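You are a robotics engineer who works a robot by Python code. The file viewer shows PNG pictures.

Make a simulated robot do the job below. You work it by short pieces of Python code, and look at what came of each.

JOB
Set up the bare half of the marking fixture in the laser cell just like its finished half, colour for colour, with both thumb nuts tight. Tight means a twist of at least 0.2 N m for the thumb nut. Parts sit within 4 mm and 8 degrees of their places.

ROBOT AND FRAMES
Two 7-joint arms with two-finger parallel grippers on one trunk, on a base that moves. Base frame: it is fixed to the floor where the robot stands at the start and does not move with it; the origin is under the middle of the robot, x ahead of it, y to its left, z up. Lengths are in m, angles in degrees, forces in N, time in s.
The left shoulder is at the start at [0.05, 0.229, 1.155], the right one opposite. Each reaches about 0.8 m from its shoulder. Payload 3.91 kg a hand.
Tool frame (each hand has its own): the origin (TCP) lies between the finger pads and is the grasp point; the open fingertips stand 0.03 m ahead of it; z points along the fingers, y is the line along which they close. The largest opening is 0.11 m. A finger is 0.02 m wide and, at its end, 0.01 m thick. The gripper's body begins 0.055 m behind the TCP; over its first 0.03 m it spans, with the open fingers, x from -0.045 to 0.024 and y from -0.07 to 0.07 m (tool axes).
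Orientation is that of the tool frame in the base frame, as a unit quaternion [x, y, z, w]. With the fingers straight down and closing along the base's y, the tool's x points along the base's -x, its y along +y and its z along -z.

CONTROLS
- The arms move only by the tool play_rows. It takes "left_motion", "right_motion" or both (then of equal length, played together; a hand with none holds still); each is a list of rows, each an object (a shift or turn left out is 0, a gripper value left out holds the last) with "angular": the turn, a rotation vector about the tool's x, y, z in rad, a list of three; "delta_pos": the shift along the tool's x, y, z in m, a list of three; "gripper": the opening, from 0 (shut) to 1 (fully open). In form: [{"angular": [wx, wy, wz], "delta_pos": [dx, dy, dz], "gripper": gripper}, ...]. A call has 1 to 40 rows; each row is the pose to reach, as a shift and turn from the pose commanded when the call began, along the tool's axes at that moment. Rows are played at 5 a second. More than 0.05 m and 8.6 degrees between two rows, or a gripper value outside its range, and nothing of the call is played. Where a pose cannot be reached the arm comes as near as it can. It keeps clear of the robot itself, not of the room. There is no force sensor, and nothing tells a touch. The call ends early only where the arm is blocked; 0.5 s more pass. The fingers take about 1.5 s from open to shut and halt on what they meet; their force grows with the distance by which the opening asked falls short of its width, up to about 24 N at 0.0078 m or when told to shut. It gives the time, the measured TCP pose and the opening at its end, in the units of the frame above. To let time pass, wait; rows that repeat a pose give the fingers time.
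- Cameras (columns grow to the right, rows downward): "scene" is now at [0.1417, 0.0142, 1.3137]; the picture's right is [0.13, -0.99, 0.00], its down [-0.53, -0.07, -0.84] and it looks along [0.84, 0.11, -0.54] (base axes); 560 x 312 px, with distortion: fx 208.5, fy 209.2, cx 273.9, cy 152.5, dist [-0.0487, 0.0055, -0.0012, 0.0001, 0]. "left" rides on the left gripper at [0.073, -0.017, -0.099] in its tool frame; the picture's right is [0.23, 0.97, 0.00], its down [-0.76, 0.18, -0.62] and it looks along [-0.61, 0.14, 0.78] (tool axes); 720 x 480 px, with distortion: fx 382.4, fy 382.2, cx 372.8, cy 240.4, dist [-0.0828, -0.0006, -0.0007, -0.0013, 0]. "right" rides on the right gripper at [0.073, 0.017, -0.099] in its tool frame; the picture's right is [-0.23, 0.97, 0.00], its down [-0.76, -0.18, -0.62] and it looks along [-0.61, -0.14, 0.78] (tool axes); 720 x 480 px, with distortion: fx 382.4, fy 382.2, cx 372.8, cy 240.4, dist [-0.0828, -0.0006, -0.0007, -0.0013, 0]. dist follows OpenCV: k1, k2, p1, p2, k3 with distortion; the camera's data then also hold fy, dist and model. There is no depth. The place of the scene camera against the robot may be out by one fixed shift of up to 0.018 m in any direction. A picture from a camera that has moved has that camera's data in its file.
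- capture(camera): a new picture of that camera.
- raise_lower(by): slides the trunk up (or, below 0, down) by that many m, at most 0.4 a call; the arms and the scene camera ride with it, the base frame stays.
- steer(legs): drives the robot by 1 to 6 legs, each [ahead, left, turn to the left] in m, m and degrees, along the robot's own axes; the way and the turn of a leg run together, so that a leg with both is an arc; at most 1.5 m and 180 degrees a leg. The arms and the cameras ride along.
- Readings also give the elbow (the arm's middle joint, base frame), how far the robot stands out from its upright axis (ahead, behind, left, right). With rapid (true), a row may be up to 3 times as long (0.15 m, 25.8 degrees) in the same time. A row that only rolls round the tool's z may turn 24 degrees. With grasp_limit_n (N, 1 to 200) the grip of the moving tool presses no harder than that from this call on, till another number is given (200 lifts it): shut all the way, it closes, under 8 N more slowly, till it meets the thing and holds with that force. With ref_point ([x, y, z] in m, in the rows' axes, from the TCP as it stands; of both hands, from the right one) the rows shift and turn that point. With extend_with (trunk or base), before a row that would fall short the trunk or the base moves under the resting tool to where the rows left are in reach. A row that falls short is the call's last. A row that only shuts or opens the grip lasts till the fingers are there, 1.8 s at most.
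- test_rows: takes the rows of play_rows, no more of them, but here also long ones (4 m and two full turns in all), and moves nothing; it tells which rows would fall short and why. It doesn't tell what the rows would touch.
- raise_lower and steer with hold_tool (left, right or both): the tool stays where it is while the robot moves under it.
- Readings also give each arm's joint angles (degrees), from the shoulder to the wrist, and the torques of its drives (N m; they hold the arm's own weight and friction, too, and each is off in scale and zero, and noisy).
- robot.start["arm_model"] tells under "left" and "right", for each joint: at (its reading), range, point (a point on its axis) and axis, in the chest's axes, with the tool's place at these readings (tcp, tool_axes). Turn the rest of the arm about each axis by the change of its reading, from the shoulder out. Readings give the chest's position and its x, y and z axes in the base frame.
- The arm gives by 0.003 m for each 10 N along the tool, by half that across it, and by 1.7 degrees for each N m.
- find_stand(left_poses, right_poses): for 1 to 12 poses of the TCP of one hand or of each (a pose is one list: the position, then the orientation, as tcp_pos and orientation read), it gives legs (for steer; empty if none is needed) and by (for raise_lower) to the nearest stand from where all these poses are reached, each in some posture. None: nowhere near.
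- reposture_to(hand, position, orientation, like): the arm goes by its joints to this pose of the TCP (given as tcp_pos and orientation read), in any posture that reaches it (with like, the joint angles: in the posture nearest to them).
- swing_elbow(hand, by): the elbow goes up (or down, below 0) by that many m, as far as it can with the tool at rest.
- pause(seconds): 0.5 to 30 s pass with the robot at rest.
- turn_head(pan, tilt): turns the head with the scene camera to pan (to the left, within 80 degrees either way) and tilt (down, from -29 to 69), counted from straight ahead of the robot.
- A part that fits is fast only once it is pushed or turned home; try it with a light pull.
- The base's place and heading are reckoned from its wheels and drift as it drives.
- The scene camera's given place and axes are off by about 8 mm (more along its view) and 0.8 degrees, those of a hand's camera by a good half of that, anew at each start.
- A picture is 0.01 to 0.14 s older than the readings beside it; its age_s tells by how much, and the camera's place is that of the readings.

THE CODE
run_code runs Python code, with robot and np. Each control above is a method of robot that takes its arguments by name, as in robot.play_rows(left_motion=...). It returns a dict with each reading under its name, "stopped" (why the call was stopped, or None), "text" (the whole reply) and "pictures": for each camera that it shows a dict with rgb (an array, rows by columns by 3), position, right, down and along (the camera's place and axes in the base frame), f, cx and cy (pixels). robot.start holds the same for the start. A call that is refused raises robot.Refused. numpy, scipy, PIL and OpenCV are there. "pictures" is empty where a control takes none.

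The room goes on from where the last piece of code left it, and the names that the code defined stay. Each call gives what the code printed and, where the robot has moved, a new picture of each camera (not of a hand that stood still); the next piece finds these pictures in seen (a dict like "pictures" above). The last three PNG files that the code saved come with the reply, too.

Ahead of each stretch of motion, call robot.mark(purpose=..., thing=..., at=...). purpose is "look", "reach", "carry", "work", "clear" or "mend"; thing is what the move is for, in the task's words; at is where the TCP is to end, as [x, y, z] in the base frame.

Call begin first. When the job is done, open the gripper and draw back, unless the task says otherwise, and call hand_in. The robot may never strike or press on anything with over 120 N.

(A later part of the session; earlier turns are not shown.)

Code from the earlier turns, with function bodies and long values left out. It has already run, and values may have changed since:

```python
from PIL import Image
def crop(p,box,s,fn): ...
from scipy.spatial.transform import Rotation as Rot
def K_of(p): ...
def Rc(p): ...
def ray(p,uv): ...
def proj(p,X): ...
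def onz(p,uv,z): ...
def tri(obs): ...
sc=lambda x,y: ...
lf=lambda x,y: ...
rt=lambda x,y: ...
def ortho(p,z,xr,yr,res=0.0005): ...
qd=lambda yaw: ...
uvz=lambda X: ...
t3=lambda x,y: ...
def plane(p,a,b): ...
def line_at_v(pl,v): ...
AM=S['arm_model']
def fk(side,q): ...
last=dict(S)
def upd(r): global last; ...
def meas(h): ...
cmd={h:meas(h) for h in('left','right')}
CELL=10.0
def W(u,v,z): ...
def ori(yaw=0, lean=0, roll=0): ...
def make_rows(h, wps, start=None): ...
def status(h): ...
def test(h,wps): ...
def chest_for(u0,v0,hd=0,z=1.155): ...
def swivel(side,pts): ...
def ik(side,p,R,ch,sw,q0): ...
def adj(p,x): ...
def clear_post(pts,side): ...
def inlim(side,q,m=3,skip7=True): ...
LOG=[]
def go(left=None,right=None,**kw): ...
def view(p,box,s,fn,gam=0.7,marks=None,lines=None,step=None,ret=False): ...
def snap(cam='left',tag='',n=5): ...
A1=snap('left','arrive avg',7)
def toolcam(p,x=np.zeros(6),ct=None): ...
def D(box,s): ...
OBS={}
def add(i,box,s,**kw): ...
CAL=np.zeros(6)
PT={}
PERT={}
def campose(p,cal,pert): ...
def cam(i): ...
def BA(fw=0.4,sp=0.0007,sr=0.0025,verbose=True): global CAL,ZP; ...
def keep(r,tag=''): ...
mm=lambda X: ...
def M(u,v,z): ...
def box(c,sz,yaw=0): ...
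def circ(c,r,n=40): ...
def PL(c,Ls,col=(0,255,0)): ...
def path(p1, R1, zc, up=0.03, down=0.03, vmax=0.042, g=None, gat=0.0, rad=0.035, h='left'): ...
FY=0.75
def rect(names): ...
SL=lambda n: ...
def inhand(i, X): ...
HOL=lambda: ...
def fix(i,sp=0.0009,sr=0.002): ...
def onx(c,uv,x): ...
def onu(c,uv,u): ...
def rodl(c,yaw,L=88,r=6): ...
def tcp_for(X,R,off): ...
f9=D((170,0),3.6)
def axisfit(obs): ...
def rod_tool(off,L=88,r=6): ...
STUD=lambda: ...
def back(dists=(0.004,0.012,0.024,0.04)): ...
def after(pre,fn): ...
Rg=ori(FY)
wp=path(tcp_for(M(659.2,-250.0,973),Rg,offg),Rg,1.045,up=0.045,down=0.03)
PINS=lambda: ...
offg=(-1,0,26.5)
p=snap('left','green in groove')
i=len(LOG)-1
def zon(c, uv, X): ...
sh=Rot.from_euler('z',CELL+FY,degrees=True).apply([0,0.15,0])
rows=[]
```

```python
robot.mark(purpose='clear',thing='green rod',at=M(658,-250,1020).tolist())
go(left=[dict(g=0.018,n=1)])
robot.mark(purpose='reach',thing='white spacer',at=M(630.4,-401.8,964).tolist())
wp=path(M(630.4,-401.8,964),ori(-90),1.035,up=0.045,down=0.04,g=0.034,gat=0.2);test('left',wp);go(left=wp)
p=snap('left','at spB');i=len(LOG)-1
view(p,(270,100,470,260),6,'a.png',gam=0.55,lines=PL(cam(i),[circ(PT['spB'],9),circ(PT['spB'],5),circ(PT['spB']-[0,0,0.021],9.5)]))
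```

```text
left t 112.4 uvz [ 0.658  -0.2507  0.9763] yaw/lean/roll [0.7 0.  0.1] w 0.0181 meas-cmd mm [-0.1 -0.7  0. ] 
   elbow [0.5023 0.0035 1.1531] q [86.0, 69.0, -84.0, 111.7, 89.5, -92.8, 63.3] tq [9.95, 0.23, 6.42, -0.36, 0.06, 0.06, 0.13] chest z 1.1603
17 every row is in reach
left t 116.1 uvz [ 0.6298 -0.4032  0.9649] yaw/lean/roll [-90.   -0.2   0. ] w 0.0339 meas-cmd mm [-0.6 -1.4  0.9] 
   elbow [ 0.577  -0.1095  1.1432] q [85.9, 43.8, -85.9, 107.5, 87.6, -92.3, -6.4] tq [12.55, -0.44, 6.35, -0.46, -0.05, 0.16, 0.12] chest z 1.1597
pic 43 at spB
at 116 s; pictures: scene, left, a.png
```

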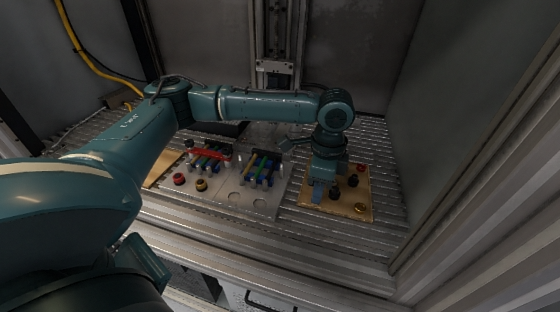

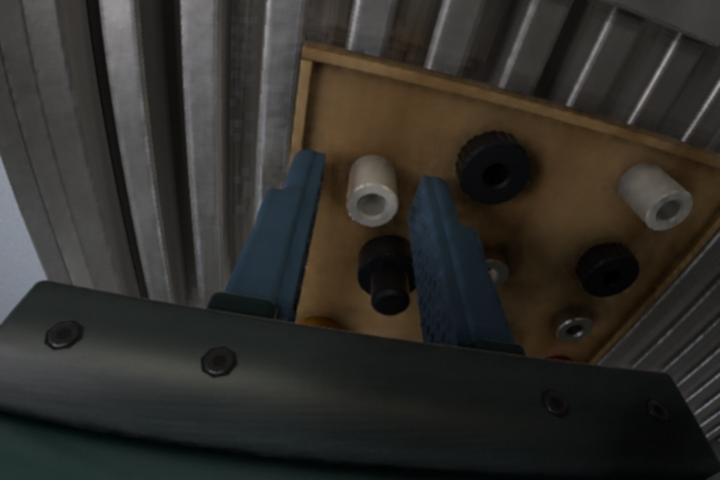

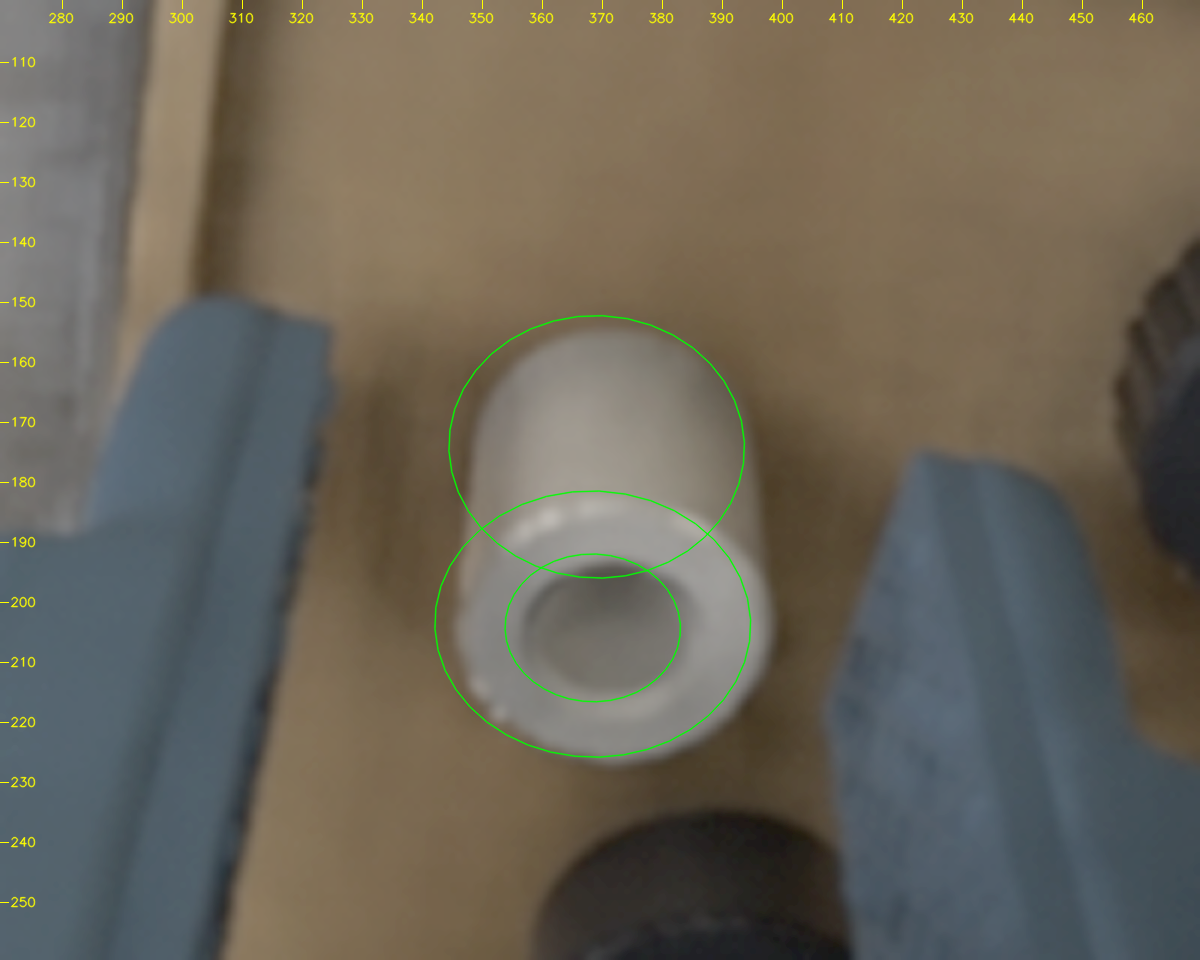

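```python
add(43,(270,100),6,spB=(614,634));OBS[43].update(spA=(669,211),nutA=(496,176),wB=(575.5,329.5),m1top=(390.5,302))
go(left=[dict(g=0.0,n=1)],grasp_limit_n=14)
assert 0.015<last['left_width']<0.02
R9=ori(-90)
robot.mark(purpose='carry',thing='white spacer',at=M(657.9,-193.6,973).tolist())
go(left=path(M(657.9,-193.6,1029),R9,1.045,up=0.045,down=0.005))
p=snap('left','spacer over studL');i=len(LOG)-1
def ctool(z,r,x=0,y=0): 
    t=np.linspace(0,2*np.pi,40);return np.c_[x+r*np.cos(t),y+r*np.sin(t),np.full(40,z)]/1e3
tc=toolcam(A1,CAL)
STB=lambda:[circ(np.r_[PT[k][:2],0.9333],4) for k in('studL','studR')]
view(p,(200,0,560,330),4,'a.png',gam=0.55,lines=PL(tc,[ctool(18.6,9),ctool(18.6,5.5),ctool(39.5,9)])+PL(cam(i),PINS()+STUD()+STB(),(255,0,0)))
```

```text
left t 117.3 uvz [ 0.6301 -0.4017  0.9647] yaw/lean/roll [-89.9  -0.2   0. ] w 0.017 meas-cmd mm [-0.3  0.1  0.7] 
   elbow [ 0.577  -0.1095  1.1432] q [85.9, 43.8, -85.8, 107.3, 87.6, -92.3, -6.6] tq [13.04, -0.39, 6.16, -0.23, 0.04, 0.03, 0.1] chest z 1.1598
left t 120.0 uvz [ 0.6586 -0.1943  1.0307] yaw/lean/roll [-90.   -0.2   0. ] w 0.017 meas-cmd mm [ 0.7 -0.7  1.7] 
   elbow [0.4696 0.036  1.1651] q [90.5, 76.9, -79.4, 110.9, 94.0, -100.4, -35.6] tq [8.44, -0.01, 6.18, -0.39, 0.04, 0.1, 0.15] chest z 1.1619
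pic 44 spacer over studL
at 120 s; pictures: scene, left, a.png
```

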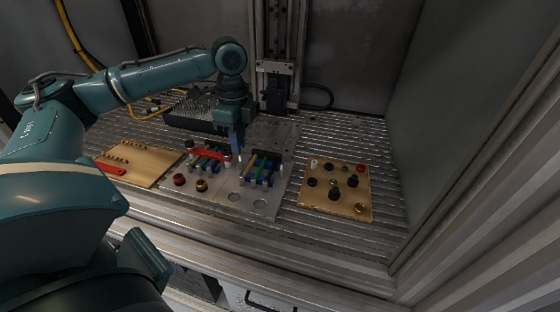

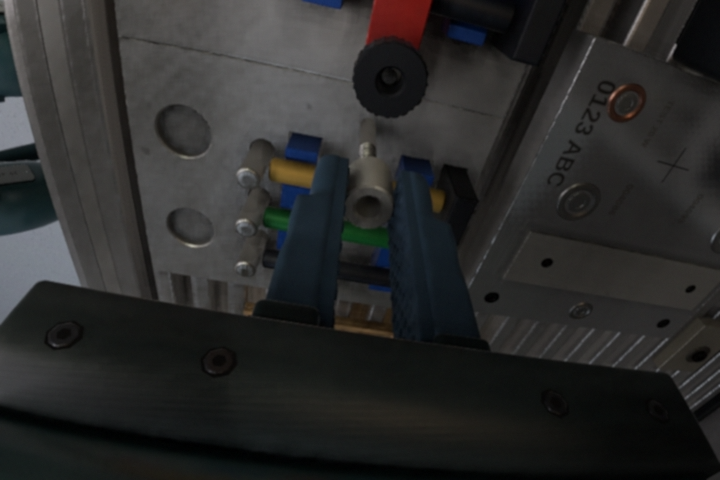

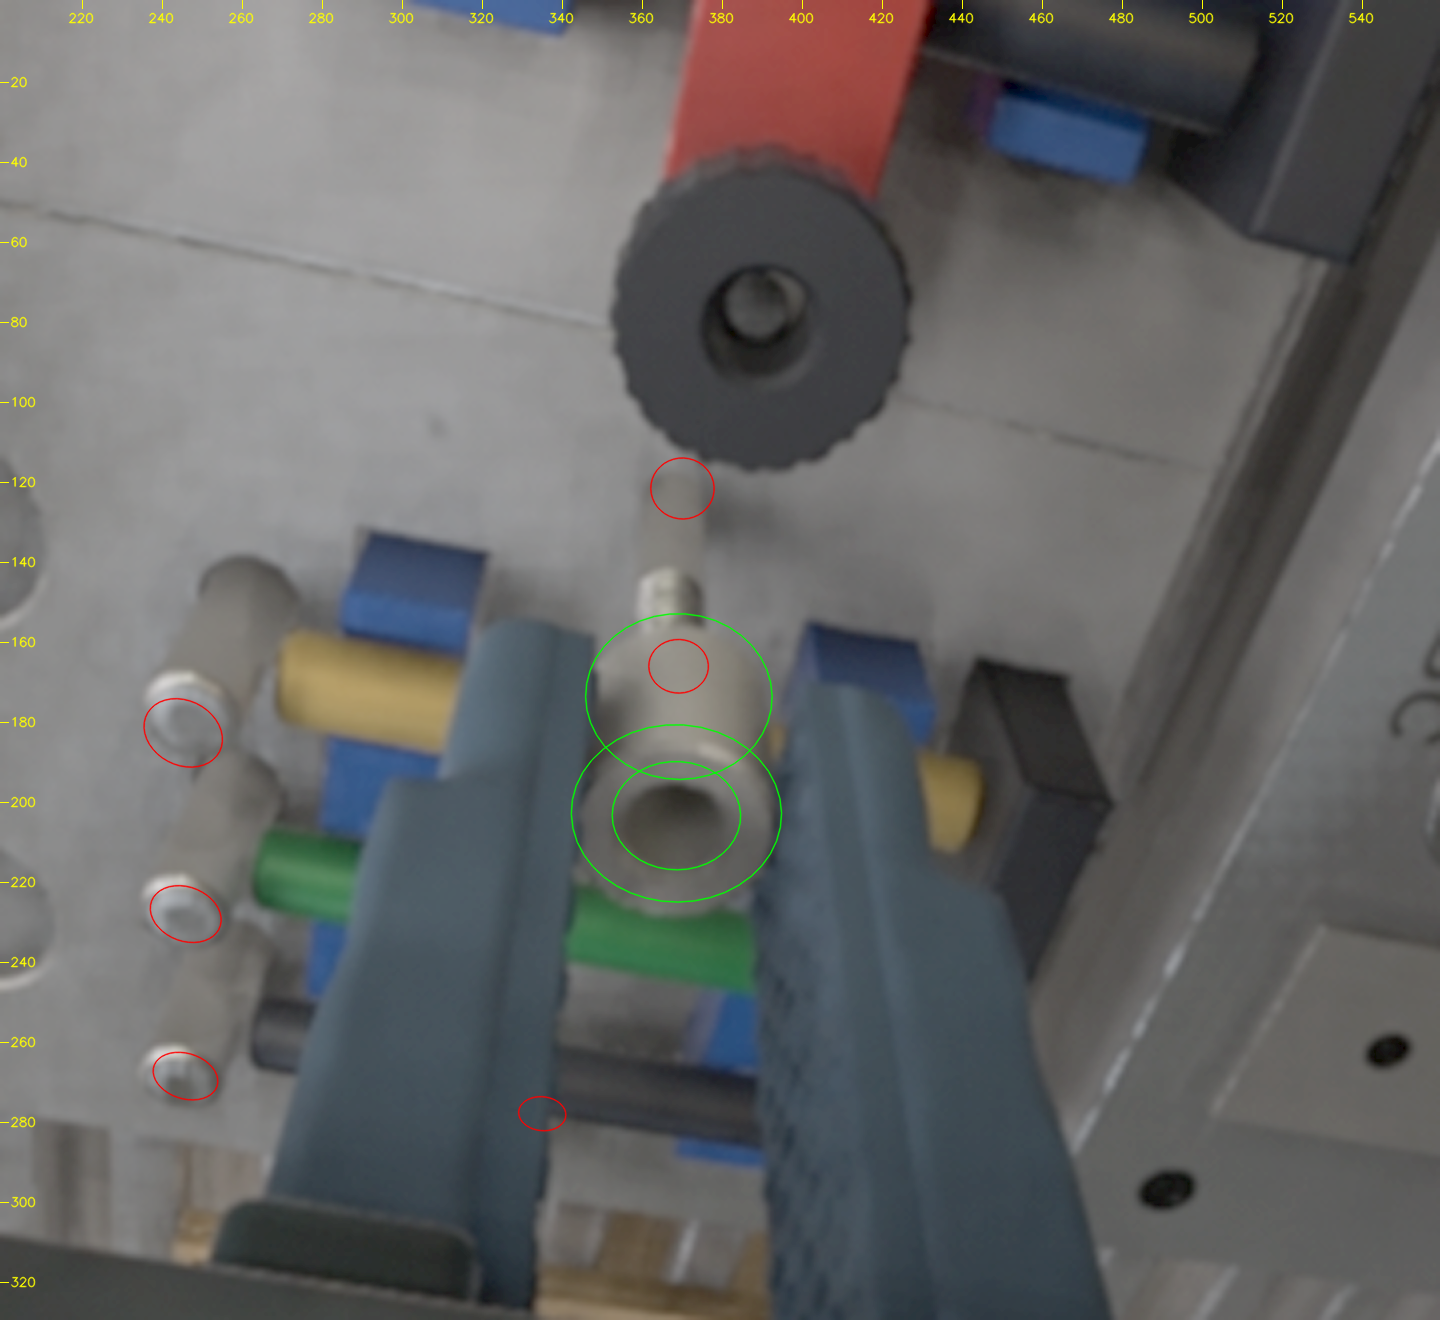

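```python
add(44,(200,0),4,bpL=(186,715),bpM=(180,909),bpR=(177,1075),st2=(435,426),bh=(1166,1190),bh2=(1387,1051),fnR=(757,323),s1nl=(360,525),s1fl=(491,552),clB=(1210,468))
OBS[44].update(pL=(183,131),pR=(190.5,227.3),clF=(120,38.5))
for j in(12,): OBS[j].pop('studL',0);OBS[j].pop('cBR',0)
OBS[16].pop('studL',0);OBS[30].pop('goldtop',0);OBS[31]={k:v for k,v in OBS[31].items()}
BA(verbose=False)
for k in('bpR','bpM','bpL','studL','studR','fnR','spA','spB','nutA','nutB','wA','wB'): print(k,mm(PT[k]))
def in_tool(uv,z):
    tc=toolcam(A1,CAL);return np.round(onz(tc,uv,z/1e3)*1e3,2)
def tool2w(i,off):
    pc,R=LOG[i]['cmd'];pe=PERT.get(i,np.zeros(6));return pc+pe[:3]+(Rot.from_rotvec(pe[3:])*R).apply(np.array(off)/1e3)
f=D((200,0),4)
zin=(LOG[43]['cmd'][0][2]+PERT[43][2]-PT['spB'][2])*1e3
o=in_tool(f(677,825),zin);print(o,mm(tool2w(44,[o[0],o[1],zin+21])))
# stud axis from shank: thread start centre
print(zon(cam(44),f(671,600),PT['studL']),mm(onz(cam(44),f(671,601),0.966)),mm(onz(cam(44),f(677,500),0.9333)))
print('stud tip in finished nut',zon(cam(44),f(756,305),PT['fnR']))
```

```text
CAL mm [-2.9617  2.1457  6.9276] deg [ 0.0661  0.041  -0.1903] sd [0.3108 0.2508 0.4181] [0.1073 0.0783 0.0657] plate [ 0.9338 -0.0008 -0.0002] 0.0005668384800065291
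finger res [-0.8  0.1  0.4  1.1 -0.2 -0.5 -0.6  1.3 -0.2 -0.5  1.9 -0.1 -1.4 -0.7  2.5  0.6 -1.6 -0.6  3.1  1.1]
6 rms 0.43 pert [0.4 0.8 0.2] [-0.04  0.03 -0.12] {'studR': [-0.6, 1.3]}
7 rms 0.44 pert [ 0.2 -0.7 -3.1] [ 0.24 -0.01  0.19] {'vb1fl': [-0.1, -1.2]}
8 rms 0.33 pert [-0.7 -1.3  0.1] [-0.42  0.07 -0.01] {}
9 rms 0.34 pert [ 0.5  0.4 -0.2] [ 0.03  0.01 -0.08] {}
10 rms 0.14 pert [-0.1  0.5  0.2] [ 0.03 -0.03  0.07] {}
12 rms 0.35 pert [ 0.5  0.  -0.4] [-0.06 -0.15 -0.06] {}
14 rms 0.27 pert [-0.4 -0.1  0.7] [-0.01  0.02  0.1 ] {}
15 rms 0.31 pert [ 1.   0.2 -0.6] [-0.04 -0.04  0.14] {}
16 rms 0.64 pert [-0.3  0.8 -1. ] [-0.2  -0.14  0.05] {'s1fl': [-0.2, -1.9]}
18 rms 0.32 pert [-0.9 -1.4 -0. ] [ 0.1   0.01 -0.16] {}
19 rms 0.26 pert [-0.4 -1.2  0.9] [ 0.    0.01 -0.09] {}
20 rms 0.14 pert [-0.1 -1.1  0.1] [-0.02  0.   -0.  ] {}
21 rms 0.42 pert [-0.2  0.1 -0. ] [ 0.   -0.06 -0.  ] {}
23 rms 0.31 pert [-0.6  0.5 -0.1] [0.12 0.03 0.  ] {}
24 rms 0.21 pert [-0.5 -0.1 -1.2] [ 0.12  0.16 -0.16] {}
26 rms 0.27 pert [1.  0.4 0.6] [-0.08 -0.05  0.11] {}
27 rms 0.24 pert [ 0.7  0.  -0.1] [ 0.04 -0.01 -0.11] {}
28 rms 0.12 pert [0.9 0.6 0.5] [-0.   -0.01  0.02] {}
29 rms 0.26 pert [-0.3 -0.3 -0.2] [0.02 0.05 0.05] {}
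30 rms 0.38 pert [-0.6 -0.9 -0.6] [ 0.07  0.04 -0.2 ] {}
31 rms 0.31 pert [ 0.2 -0.4  0.2] [-0.02 -0.09  0.25] {}
34 rms 0.4 pert [-0.5 -0.3 -0.6] [-0.09  0.04  0.28] {}
35 rms 0.31 pert [-0.   0.1  1.5] [-0.07 -0.02  0.11] {}
38 rms 0.48 pert [-0.   0.9 -0.2] [0.15 0.06 0.04] {}
39 rms 0.21 pert [0.4 0.4 0.3] [ 0.02 -0.09 -0.02] {}
41 rms 0.58 pert [ 0.3 -0.6 -0.1] [-0.03 -0.13 -0.04] {'st2': [-1.3, 0.7], 'spA': [0.1, -1.3]}
42 rms 0.49 pert [-0.4 -0.  -0. ] [-0.01  0.13 -0.15] {}
43 rms 0.34 pert [-1.4  0.4  0.6] [-0.   -0.03 -0.12] {}
44 rms 0.59 pert [1.1 1.8 1.6] [0.1  0.08 0.04] {'bpM': [0.5, 1.1], 'clF': [-0.3, -1.6]}
bpR [ 606.7 -280.2  965. ]
bpM [ 606.3 -250.6  965.1]
bpL [ 606.2 -221.2  964.9]
studL [ 657.9 -194.1  981.9]
studR [ 659.1 -305.7  982.2]
fnR [ 657.2 -156.1  989.6]
spA [ 737.4 -378.3  945.8]
spB [ 630.2 -401.9  946. ]
nutA [ 670.8 -384.1  938.6]
nutB [ 744.1 -419.2  938.2]
wA [ 692.1 -436.6  930.6]
wB [ 756.3 -463.1  930.6]
[-0.83  0.24 18.64] [ 659.1 -192.6  991. ]
(np.float64(964.3), np.float64(0.4)) [ 658.1 -193.4  966. ] [ 658.6 -194.4  933.3]
stud tip in finished nut (np.float64(984.5), np.float64(0.3))
at 120 s; pictures: none, as the robot has not moved
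```

```python
go(left=[dict(p=M(656.8,-195.0,1024),n=2),dict(p=M(656.8,-195.0,1013),v=0.003)])
dz=last['left_tcp_pos'][2]-cmd['left'][0][2]
p=snap('left','spacer started');i=len(LOG)-1
tc=toolcam(A1,CAL)
view(p,(290,90,450,250),6,'a.png',gam=0.55,lines=PL(tc,[ctool(18.6,9,-0.8,0.2),ctool(18.6,5.5,-0.8,0.2)]))
```

```text
left t 121.4 uvz [ 0.6575 -0.1964  1.0144] yaw/lean/roll [-89.9  -0.3   0.2] w 0.017 meas-cmd mm [ 0.7 -1.4  1.4] 
   elbow [0.4675 0.0347 1.1626] q [88.6, 77.3, -80.2, 111.8, 92.6, -98.0, -35.2] tq [7.78, -0.09, 5.26, 0.55, 0.53, -0.08, 0.14] chest z 1.1618
pic 45 spacer started
at 121 s; pictures: scene, left, a.png
```

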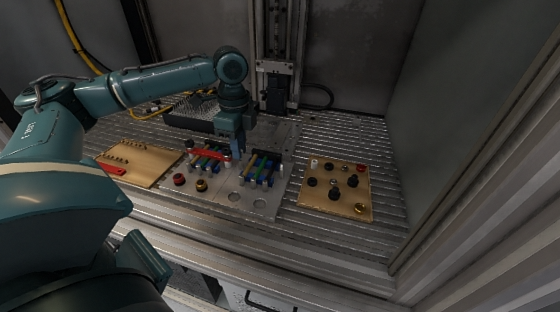

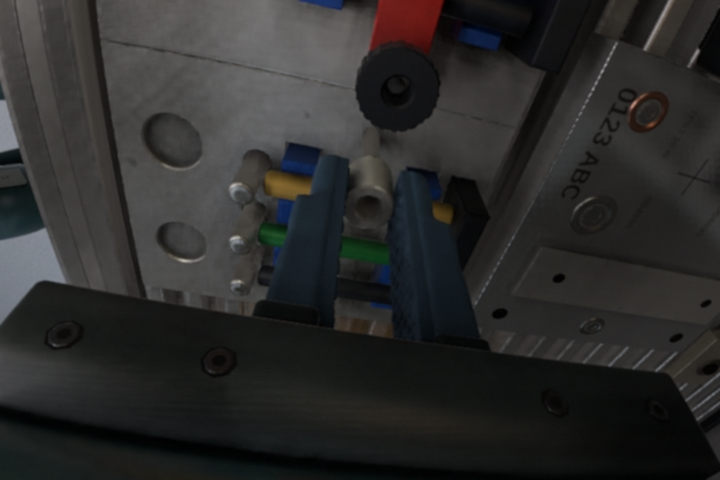

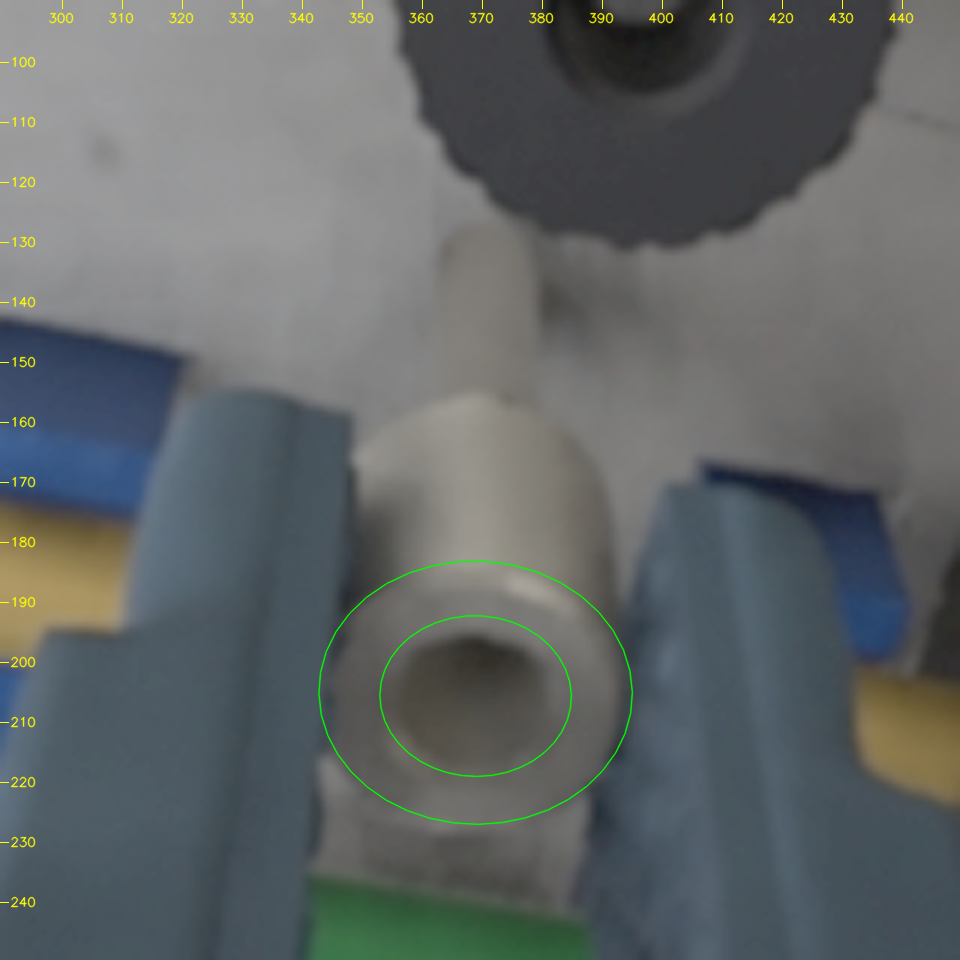

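```python
RCH=Rot.from_euler('z',-10,degrees=True)
def jac(q,zoff=0.03):
    m=AM['left'];R=np.eye(3);t=np.zeros(3);ax=[];pts=[]
    for i in range(7):
        p=np.array(m['point'][i]);a=np.array(m['axis'][i]);a/=np.linalg.norm(a)
        pts.append(R@p+t);ax.append(R@a)
        Ri=Rot.from_rotvec(a*np.radians(q[i]-m['at'][i])).as_matrix();t=t+R@(p-Ri@p);R=R@Ri
    X=R@(np.array(m['tcp'])+np.array(m['tool_axes'][2])*zoff)+t
    return np.array([uvz(RCH.apply(np.cross(a,X-p))) for a,p in zip(ax,pts)]),np.array([uvz(RCH.apply(a)) for a in ax])
def side(p=None):
    q,tq=(last['left_joint angles'],last['left_joint torques']) if p is None else (p['q'],p['tq'])
    J,_=jac(q);F=-np.linalg.solve(J[4:6,:2],np.array(tq[4:6])-[0.03,0.11]);return np.round(F,1)
print(side(LOG[28]),side(LOG[45]),side(LOG[44]))
go(left=[dict(p=M(657.2,-194.4,1008),n=1),dict(p=M(657.2,-194.4,980),v=0.007),dict(p=M(657.2,-194.4,972.2),v=0.003),dict(n=1)])
print(side())
p=snap('left','spacer down');i=len(LOG)-1
view(p,(200,60,560,330),4,'a.png',gam=0.55,lines=PL(tc,[ctool(18.6,9,-0.8,0.2),ctool(18.6,5.5,-0.8,0.2)])+PL(cam(i),STUD(),(255,0,0)))
```

```text
[1.7 2.4] [2.4 0.6] [ 0.1 -0. ]
left t 123.3 uvz [ 0.6572 -0.1955  0.9739] yaw/lean/roll [-89.9  -0.3   0. ] w 0.017 meas-cmd mm [ 0.  -1.1  1.7] 
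   elbow [0.4693 0.0386 1.1556] q [83.8, 77.7, -82.4, 112.1, 89.2, -92.1, -35.6] tq [7.56, 0.53, 5.56, -0.04, 0.19, 0.17, 0.06] chest z 1.1618
[0.4 0.6]
pic 46 spacer down
at 123 s; pictures: scene, left, a.png
```

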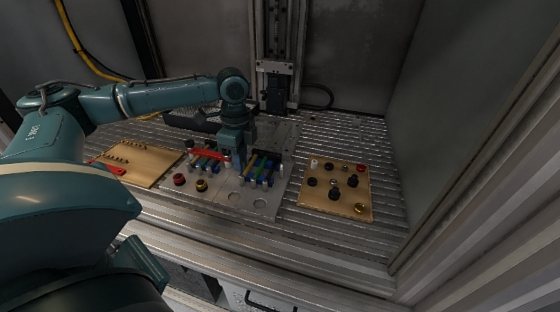

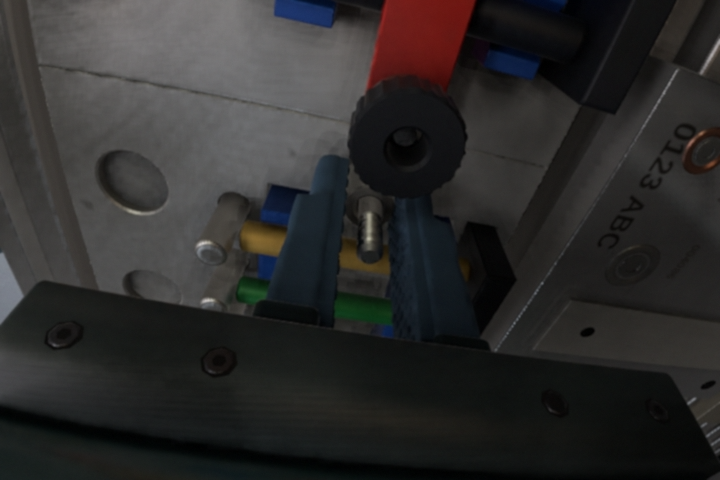

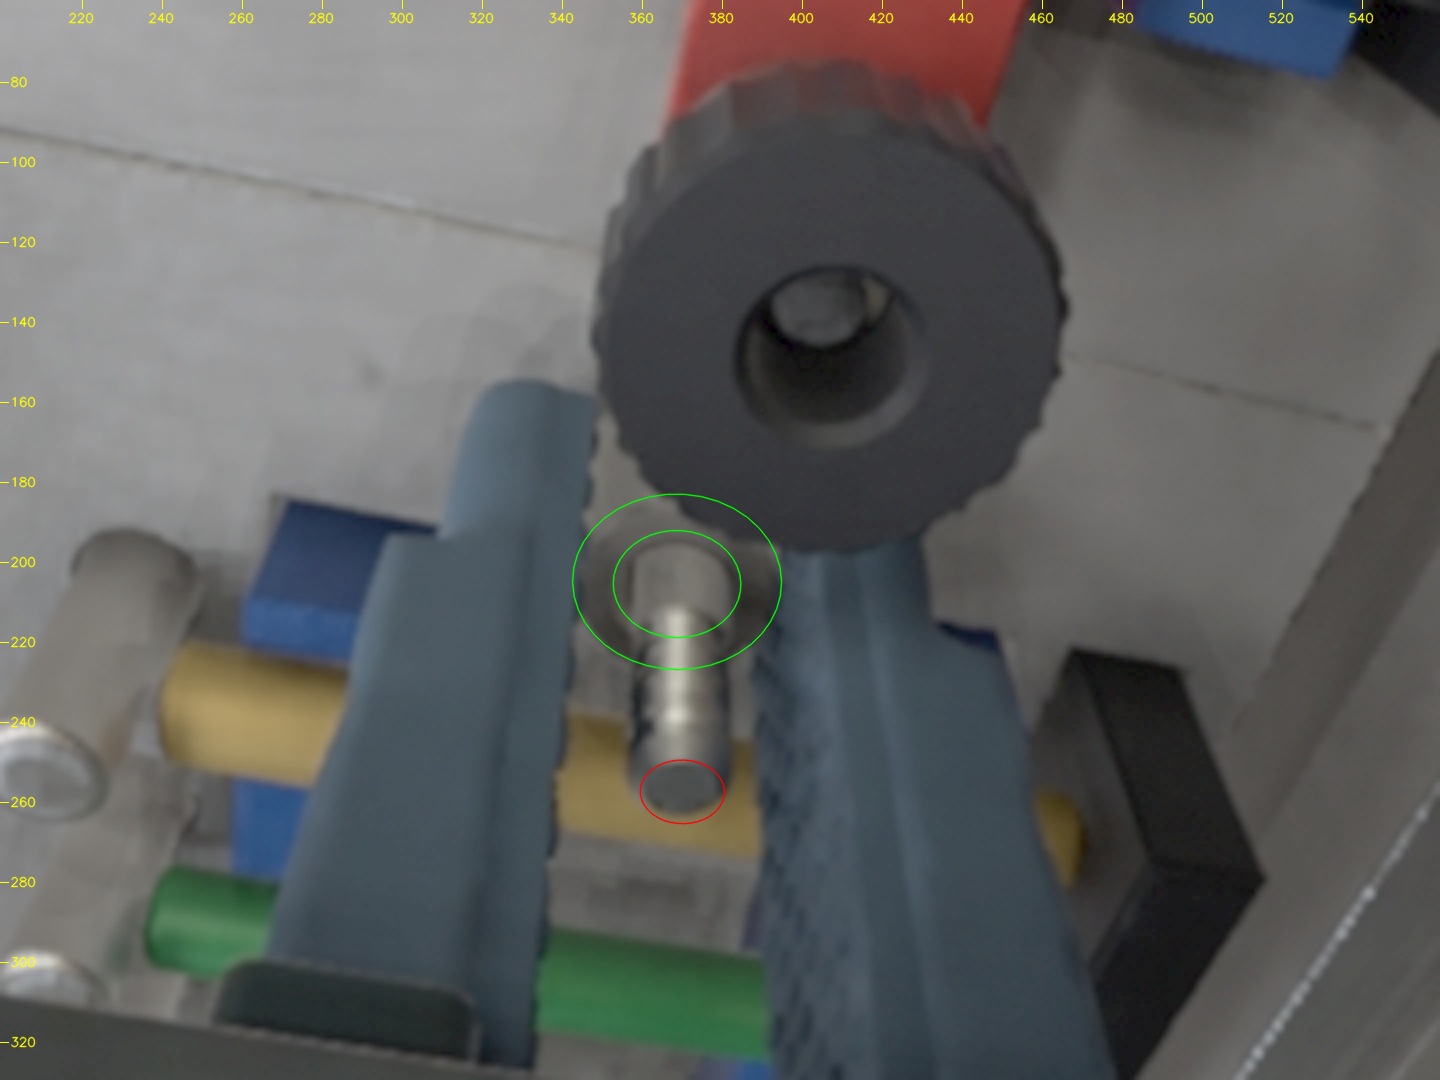

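```python
add(46,(200,60),4,studL=(681,788),fnR=(832,358),st2=(370,371),s1nl=(272,493),clB=(1378,428));OBS[46].update(pL=(132.5,182.5),clF=(37,64.5),bh2=(587.5,331.5),bpL=(209,252.5))
robot.mark(purpose='clear',thing='white spacer',at=M(657.2,-194.4,1025).tolist())
go(left=[dict(g=0.027,n=1)])
robot.mark(purpose='reach',thing='second white spacer',at=M(738,-378.6,964).tolist())
wp=path(M(738.0,-378.6,964),R9,1.04,up=0.048,down=0.035,g=0.032,gat=0.2);test('left',wp);go(left=wp)
p=snap('left','at spA');i=len(LOG)-1
view(p,(270,100,470,260),6,'a.png',gam=0.55,lines=PL(tc,[ctool(18.6,9),ctool(18.6,5.5),ctool(39.5,9)]))
```

```text
left t 123.9 uvz [ 0.6579 -0.1957  0.9735] yaw/lean/roll [-89.9  -0.3   0. ] w 0.0273 meas-cmd mm [ 0.7 -1.3  1.3] 
   elbow [0.4693 0.0386 1.1556] q [83.7, 77.7, -82.5, 112.2, 89.1, -91.9, -35.5] tq [8.33, 1.19, 6.4, -0.28, -0.03, 0.09, 0.16] chest z 1.1617
12 every row is in reach
left t 126.8 uvz [ 0.7379 -0.381   0.9647] yaw/lean/roll [-89.9  -0.3   0. ] w 0.0321 meas-cmd mm [-0.1 -2.4  0.7] 
   elbow [ 0.5806 -0.1288  1.1452] q [86.3, 40.6, -85.3, 83.1, 86.8, -92.1, -27.6] tq [15.66, 0.69, 6.52, 0.25, 0.01, 0.07, 0.12] chest z 1.1584
pic 47 at spA
at 127 s; pictures: scene, left, a.png
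```

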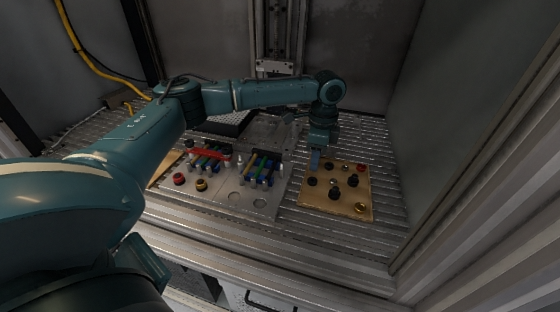

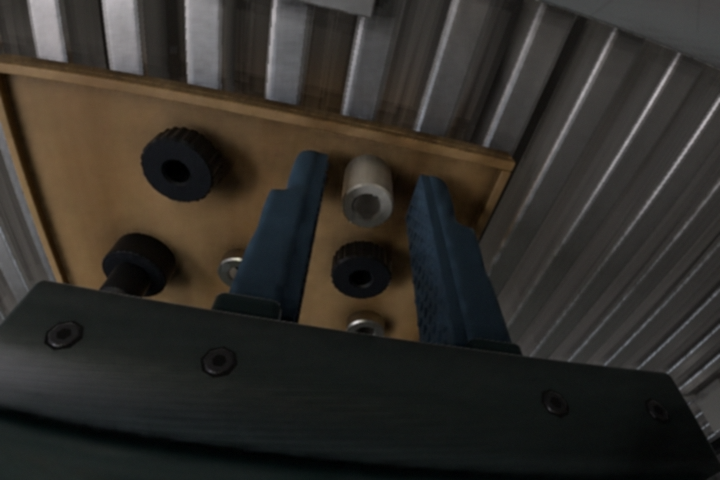

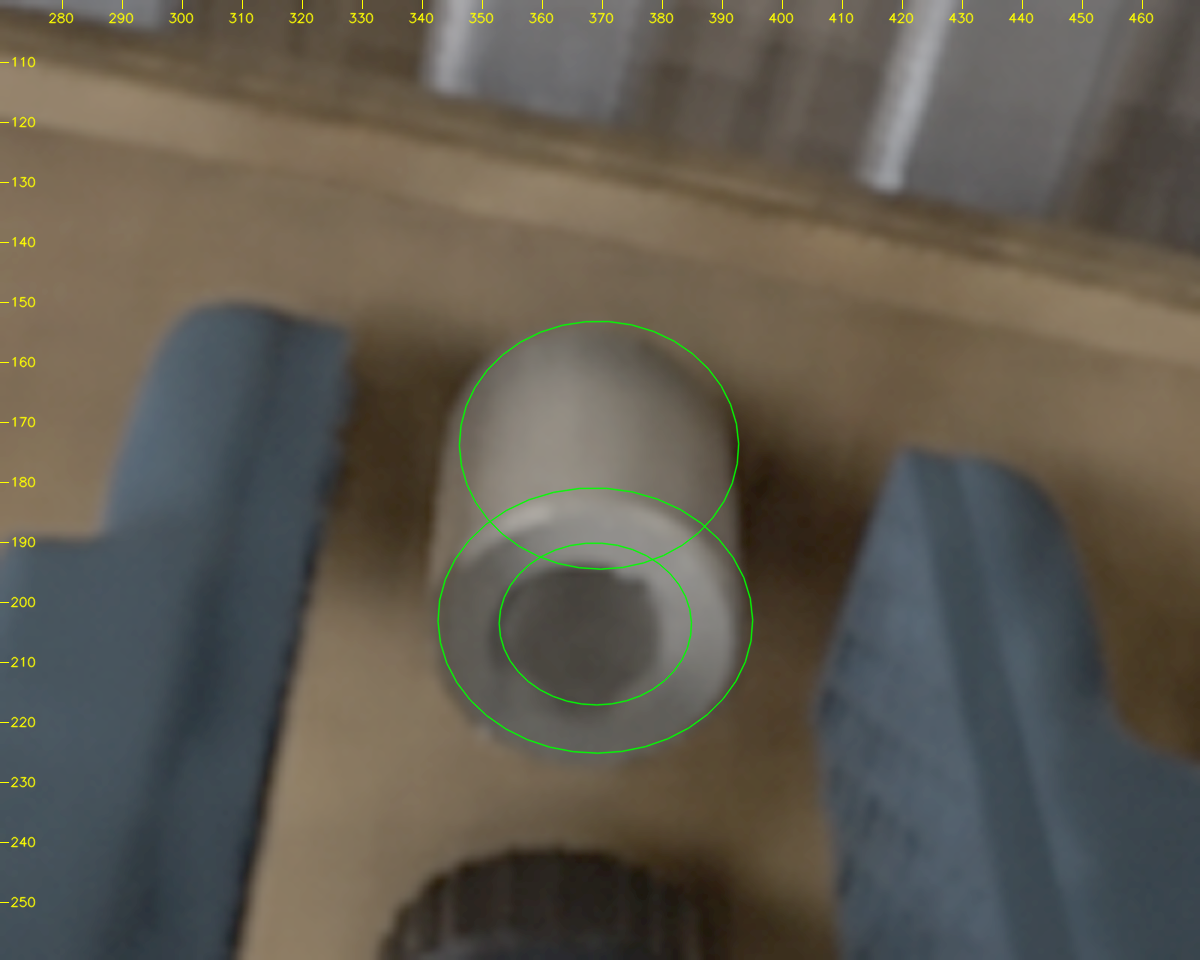

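```python
add(47,(270,100),6,spA=(585,636));OBS[47].update(nutA=(175.5,171),nutB=(359,278))
go(left=[dict(g=0.0,n=1)],grasp_limit_n=14)
assert 0.015<last['left_width']<0.02
robot.mark(purpose='carry',thing='second white spacer',at=M(658.5,-305.9,973).tolist())
go(left=path(M(658.5,-305.9,1028),R9,1.04,up=0.045,down=0.005))
p=snap('left','spacer over studR');i=len(LOG)-1
view(p,(200,0,560,330),4,'a.png',gam=0.55,lines=PL(tc,[ctool(18.6,9,-.8,.2),ctool(18.6,5.5,-.8,.2),ctool(39.5,9,-.8,.2)])+PL(cam(i),PINS()+STUD()+STB()+SL(1)+SL(2)+SL(3),(255,0,0)))
```

```text
left t 127.7 uvz [ 0.738  -0.3809  0.9649] yaw/lean/roll [-89.9  -0.3   0. ] w 0.0166 meas-cmd mm [-0.  -2.3  0.9] 
   elbow [ 0.5787 -0.126   1.1482] q [86.3, 40.6, -85.3, 83.1, 86.8, -92.1, -27.6] tq [14.78, -0.02, 6.13, 0.03, 0.01, 0.1, 0.07] chest z 1.1584
left t 130.0 uvz [ 0.6602 -0.3082  1.0304] yaw/lean/roll [-89.9  -0.3   0. ] w 0.0166 meas-cmd mm [ 1.7 -2.3  2.4] 
   elbow [ 0.5409 -0.0379  1.1652] q [91.3, 58.6, -80.5, 107.8, 93.8, -100.0, -20.3] tq [11.73, -0.45, 6.13, -0.74, -0.02, 0.09, 0.15] chest z 1.1584
pic 48 spacer over studR
at 130 s; pictures: scene, left, a.png
```

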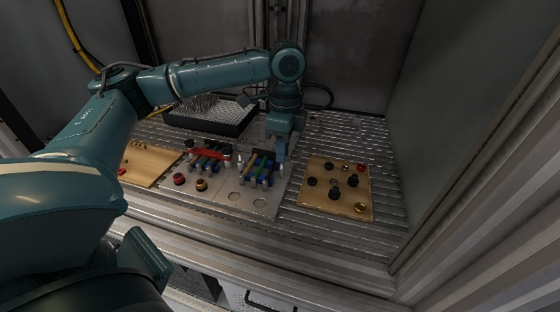

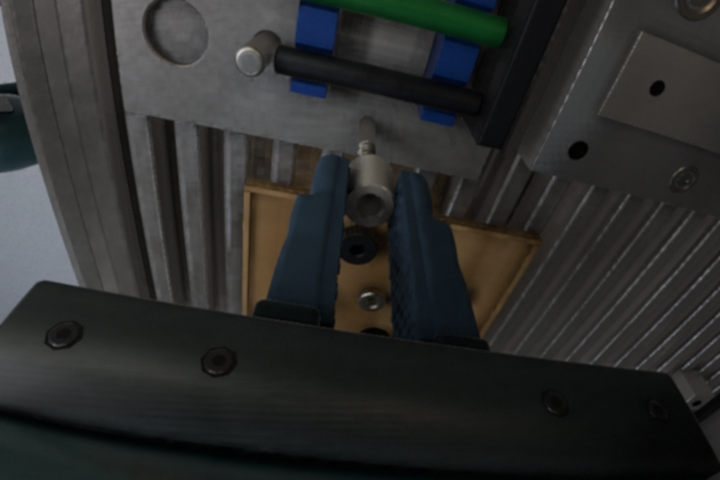

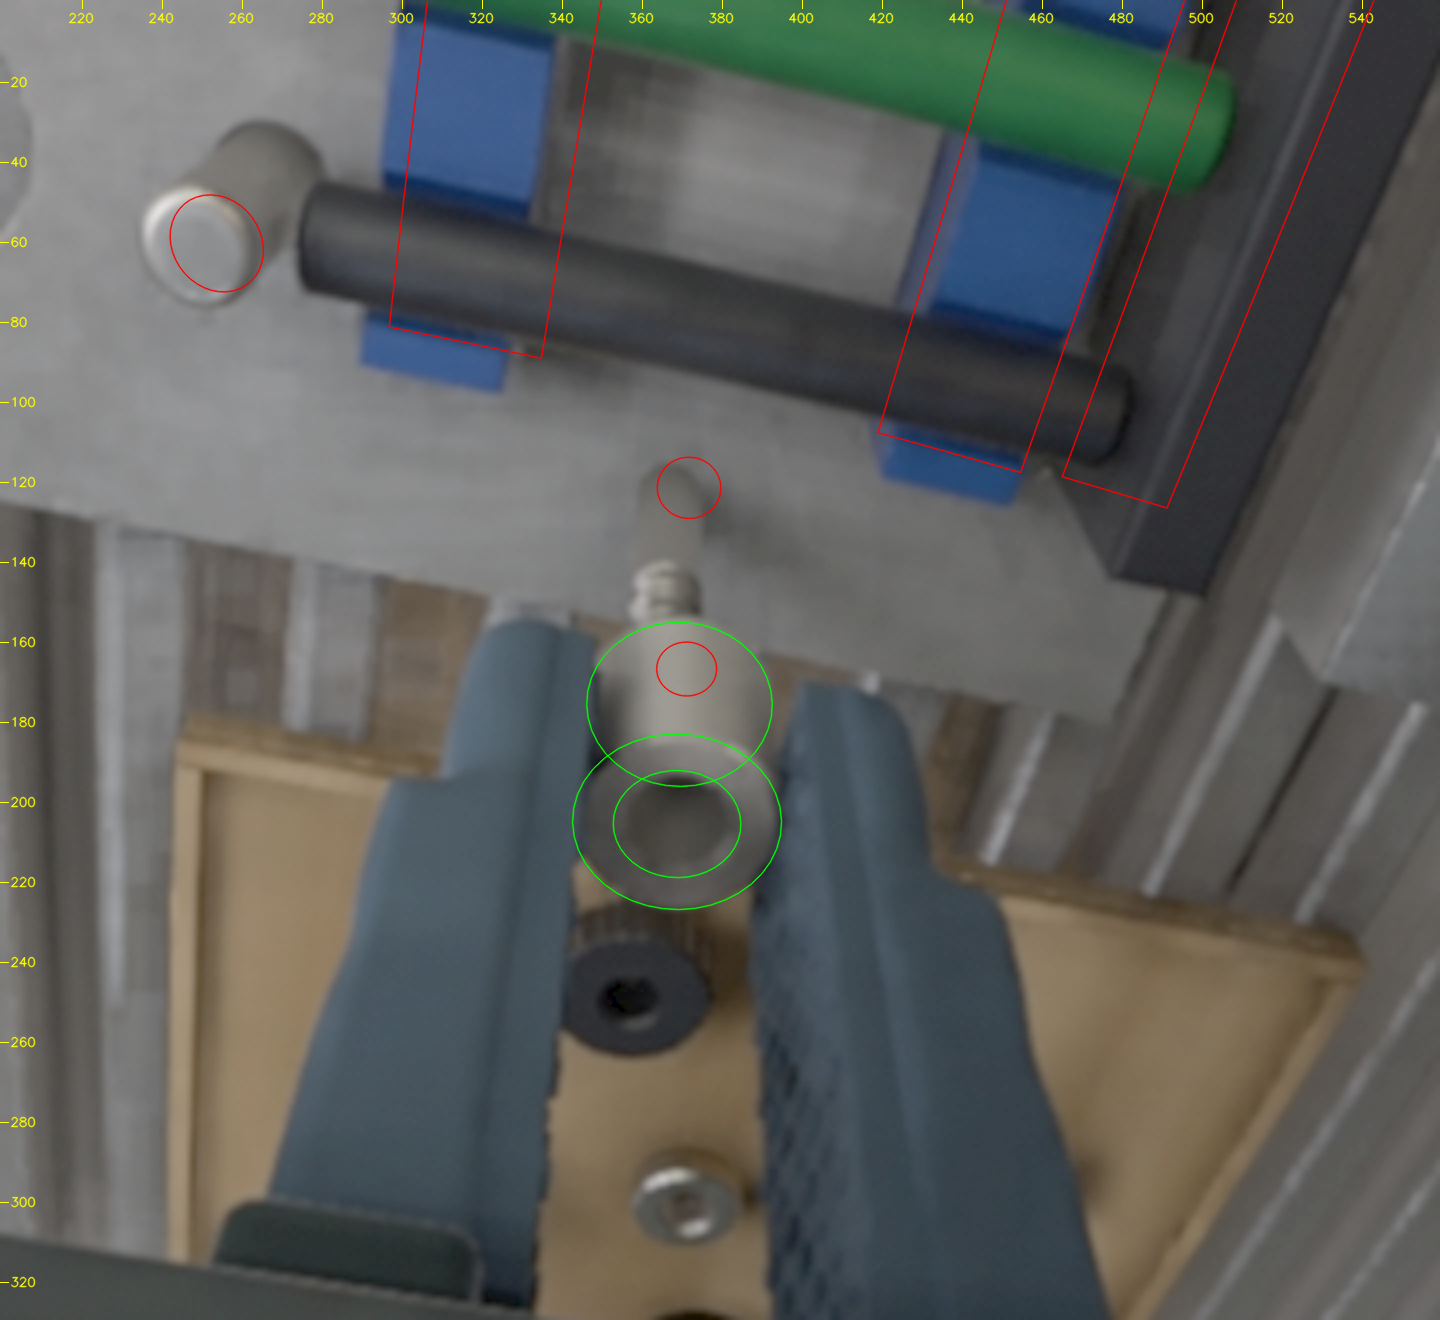

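```python
add(48,(200,0),4,bpR=(198,246),nutA=(630,1001),wA=(684,1208),cBR=(1112,722),trBL=(1366,962))
OBS[48].update(bh=(578,150.3),bh2=(657,88.3),pR=(175,30.5),cFR=(124.5,112.5))
fix(48)
X=tool2w(48,[-0.8,0.2,39.5]);d=uvz(PT['studR']-X)*1e3;print(mm(X),d,mm(onz(cam(48),D((200,0),4)(665,595),0.966)))
d[:2]+=[0.4,0.5]
assert np.abs(d[:2]).max()<2.5
tu,tv=658.5+d[0],-305.9+d[1]
go(left=[dict(p=M(tu,tv,1024),n=2),dict(p=M(tu,tv,1013),v=0.003)])
print(side())
p=snap('left','spacer started');i=len(LOG)-1
view(p,(290,90,450,250),6,'a.png',gam=0.55,lines=PL(tc,[ctool(18.6,9,-0.8,0.2),ctool(18.6,5.5,-0.8,0.2)]))
```

```text
fix 48 [1.7 0.7 0.7] [ 0.11 -0.19  0.03] {'bpR': [0.0, -0.0], 'nutA': [0.3, -0.9], 'wA': [1.0, -0.4], 'cBR': [-0.8, 0.1], 'trBL': [0.1, 2.6], 'bh': [0.3, -0.2], 'bh2': [0.2, 0.1], 'pR': [-0.5, 1.6], 'cFR': [-0.0, -1.5]}
[ 660.5 -306.   989.2] [-1.3606  0.2393 -6.9651] [ 658.6 -305.4  966. ]
left t 131.5 uvz [ 0.6593 -0.3075  1.0134] yaw/lean/roll [-89.9  -0.1   0.2] w 0.0166 meas-cmd mm [ 1.8 -2.3  0.4] 
   elbow [ 0.5381 -0.0351  1.162 ] q [89.6, 59.2, -81.0, 108.9, 92.4, -98.1, -20.1] tq [10.94, -0.02, 5.53, -0.7, 0.01, -0.46, 0.13] chest z 1.1584
[ 0.8 -2.5]
pic 49 spacer started
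at 132 s; pictures: scene, left, a.png
```

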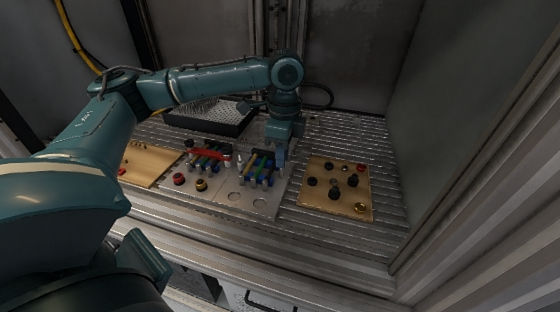

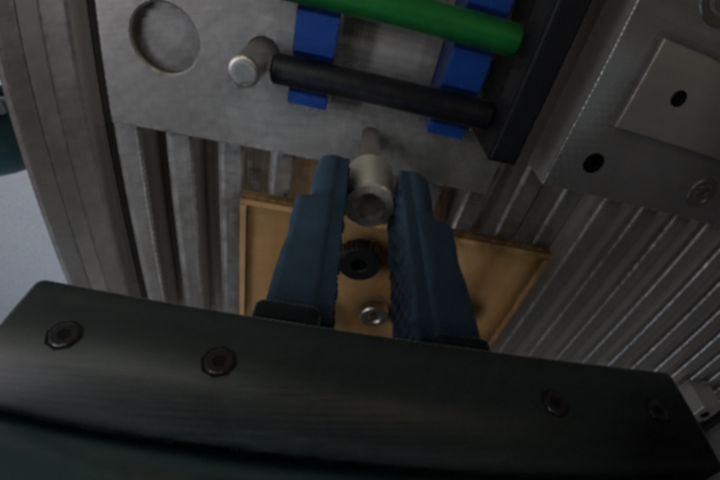

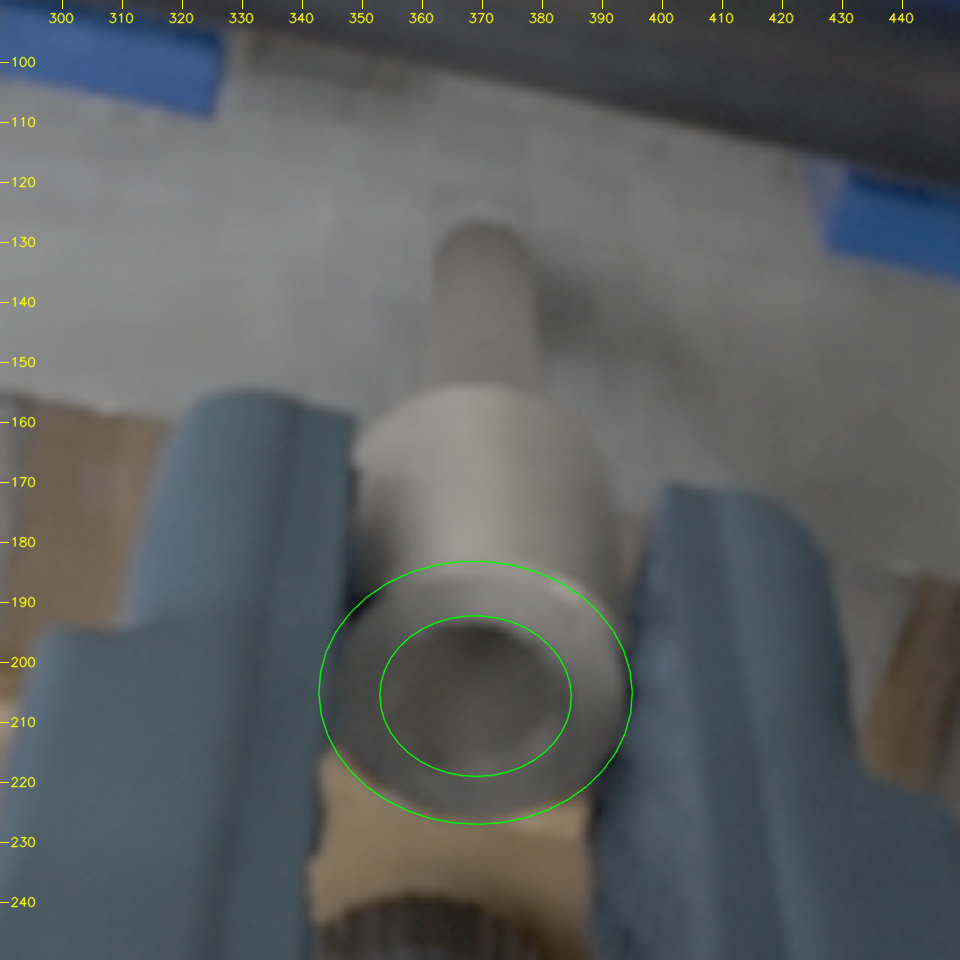

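```python
tu+=0.25;tv-=0.65
go(left=[dict(p=M(tu,tv,1008),n=1),dict(p=M(tu,tv,980),v=0.007),dict(p=M(tu,tv,972.5),v=0.003),dict(n=1)])
print(side())
p=snap('left','spacer2 down');i=len(LOG)-1
view(p,(200,60,560,330),3,'a.png',gam=0.55,lines=PL(tc,[ctool(18.6,9,-0.8,0.2),ctool(18.6,5.5,-0.8,0.2)])+PL(cam(i),STUD(),(255,0,0)))
for nm,o in dict(BR=[(32,(98,41.5)),(33,(62,53)),(18,(226.3,265)),(14,(243.3,163))],FR=[(32,(526.5,11)),(33,(555,16)),(9,f9(1379,74))],BL=[(9,f9(317,1026)),(14,(675,252)),(37,(471,308))]).items():
    X,e=tri([(cam(i),u) for i,u in o]);print(nm,mm(X),e)
a=view(LOG[11],(490,160,580,250),8,'',gam=0.55,ret=True);b=view(LOG[18],(555,0,645,90),8,'',gam=0.55,ret=True)
Image.fromarray(np.hstack([a,b])).save('b.png')
```

```text
left t 133.4 uvz [ 0.6572 -0.3084  0.975 ] yaw/lean/roll [-89.9  -0.1   0.3] w 0.0166 meas-cmd mm [-0.6 -2.6  2.5] 
   elbow [ 0.5376 -0.034   1.1468] q [84.9, 59.6, -82.8, 109.7, 88.2, -93.5, -20.0] tq [10.2, 1.13, 4.99, 0.14, 0.5, -0.71, 0.08] chest z 1.1584
[ 3.3 -2.8]
pic 50 spacer2 down
BR [676.3   4.3 928.8] [array([ 1.2, -0.8]), array([-4.8, -0.2]), array([0.4, 0.2]), array([ 1.1, -1.7])]
FR [530.5   1.1 937. ] [array([-1.5, -1.4]), array([ 0.5, -0.1]), array([0.4, 1.1])]
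BL [673.  245.1 928.5] [array([ 1.3, -0.6]), array([-1.2,  1.8]), array([1.3, 0.4])]
at 133 s; pictures: scene, left, a.png, b.png
```

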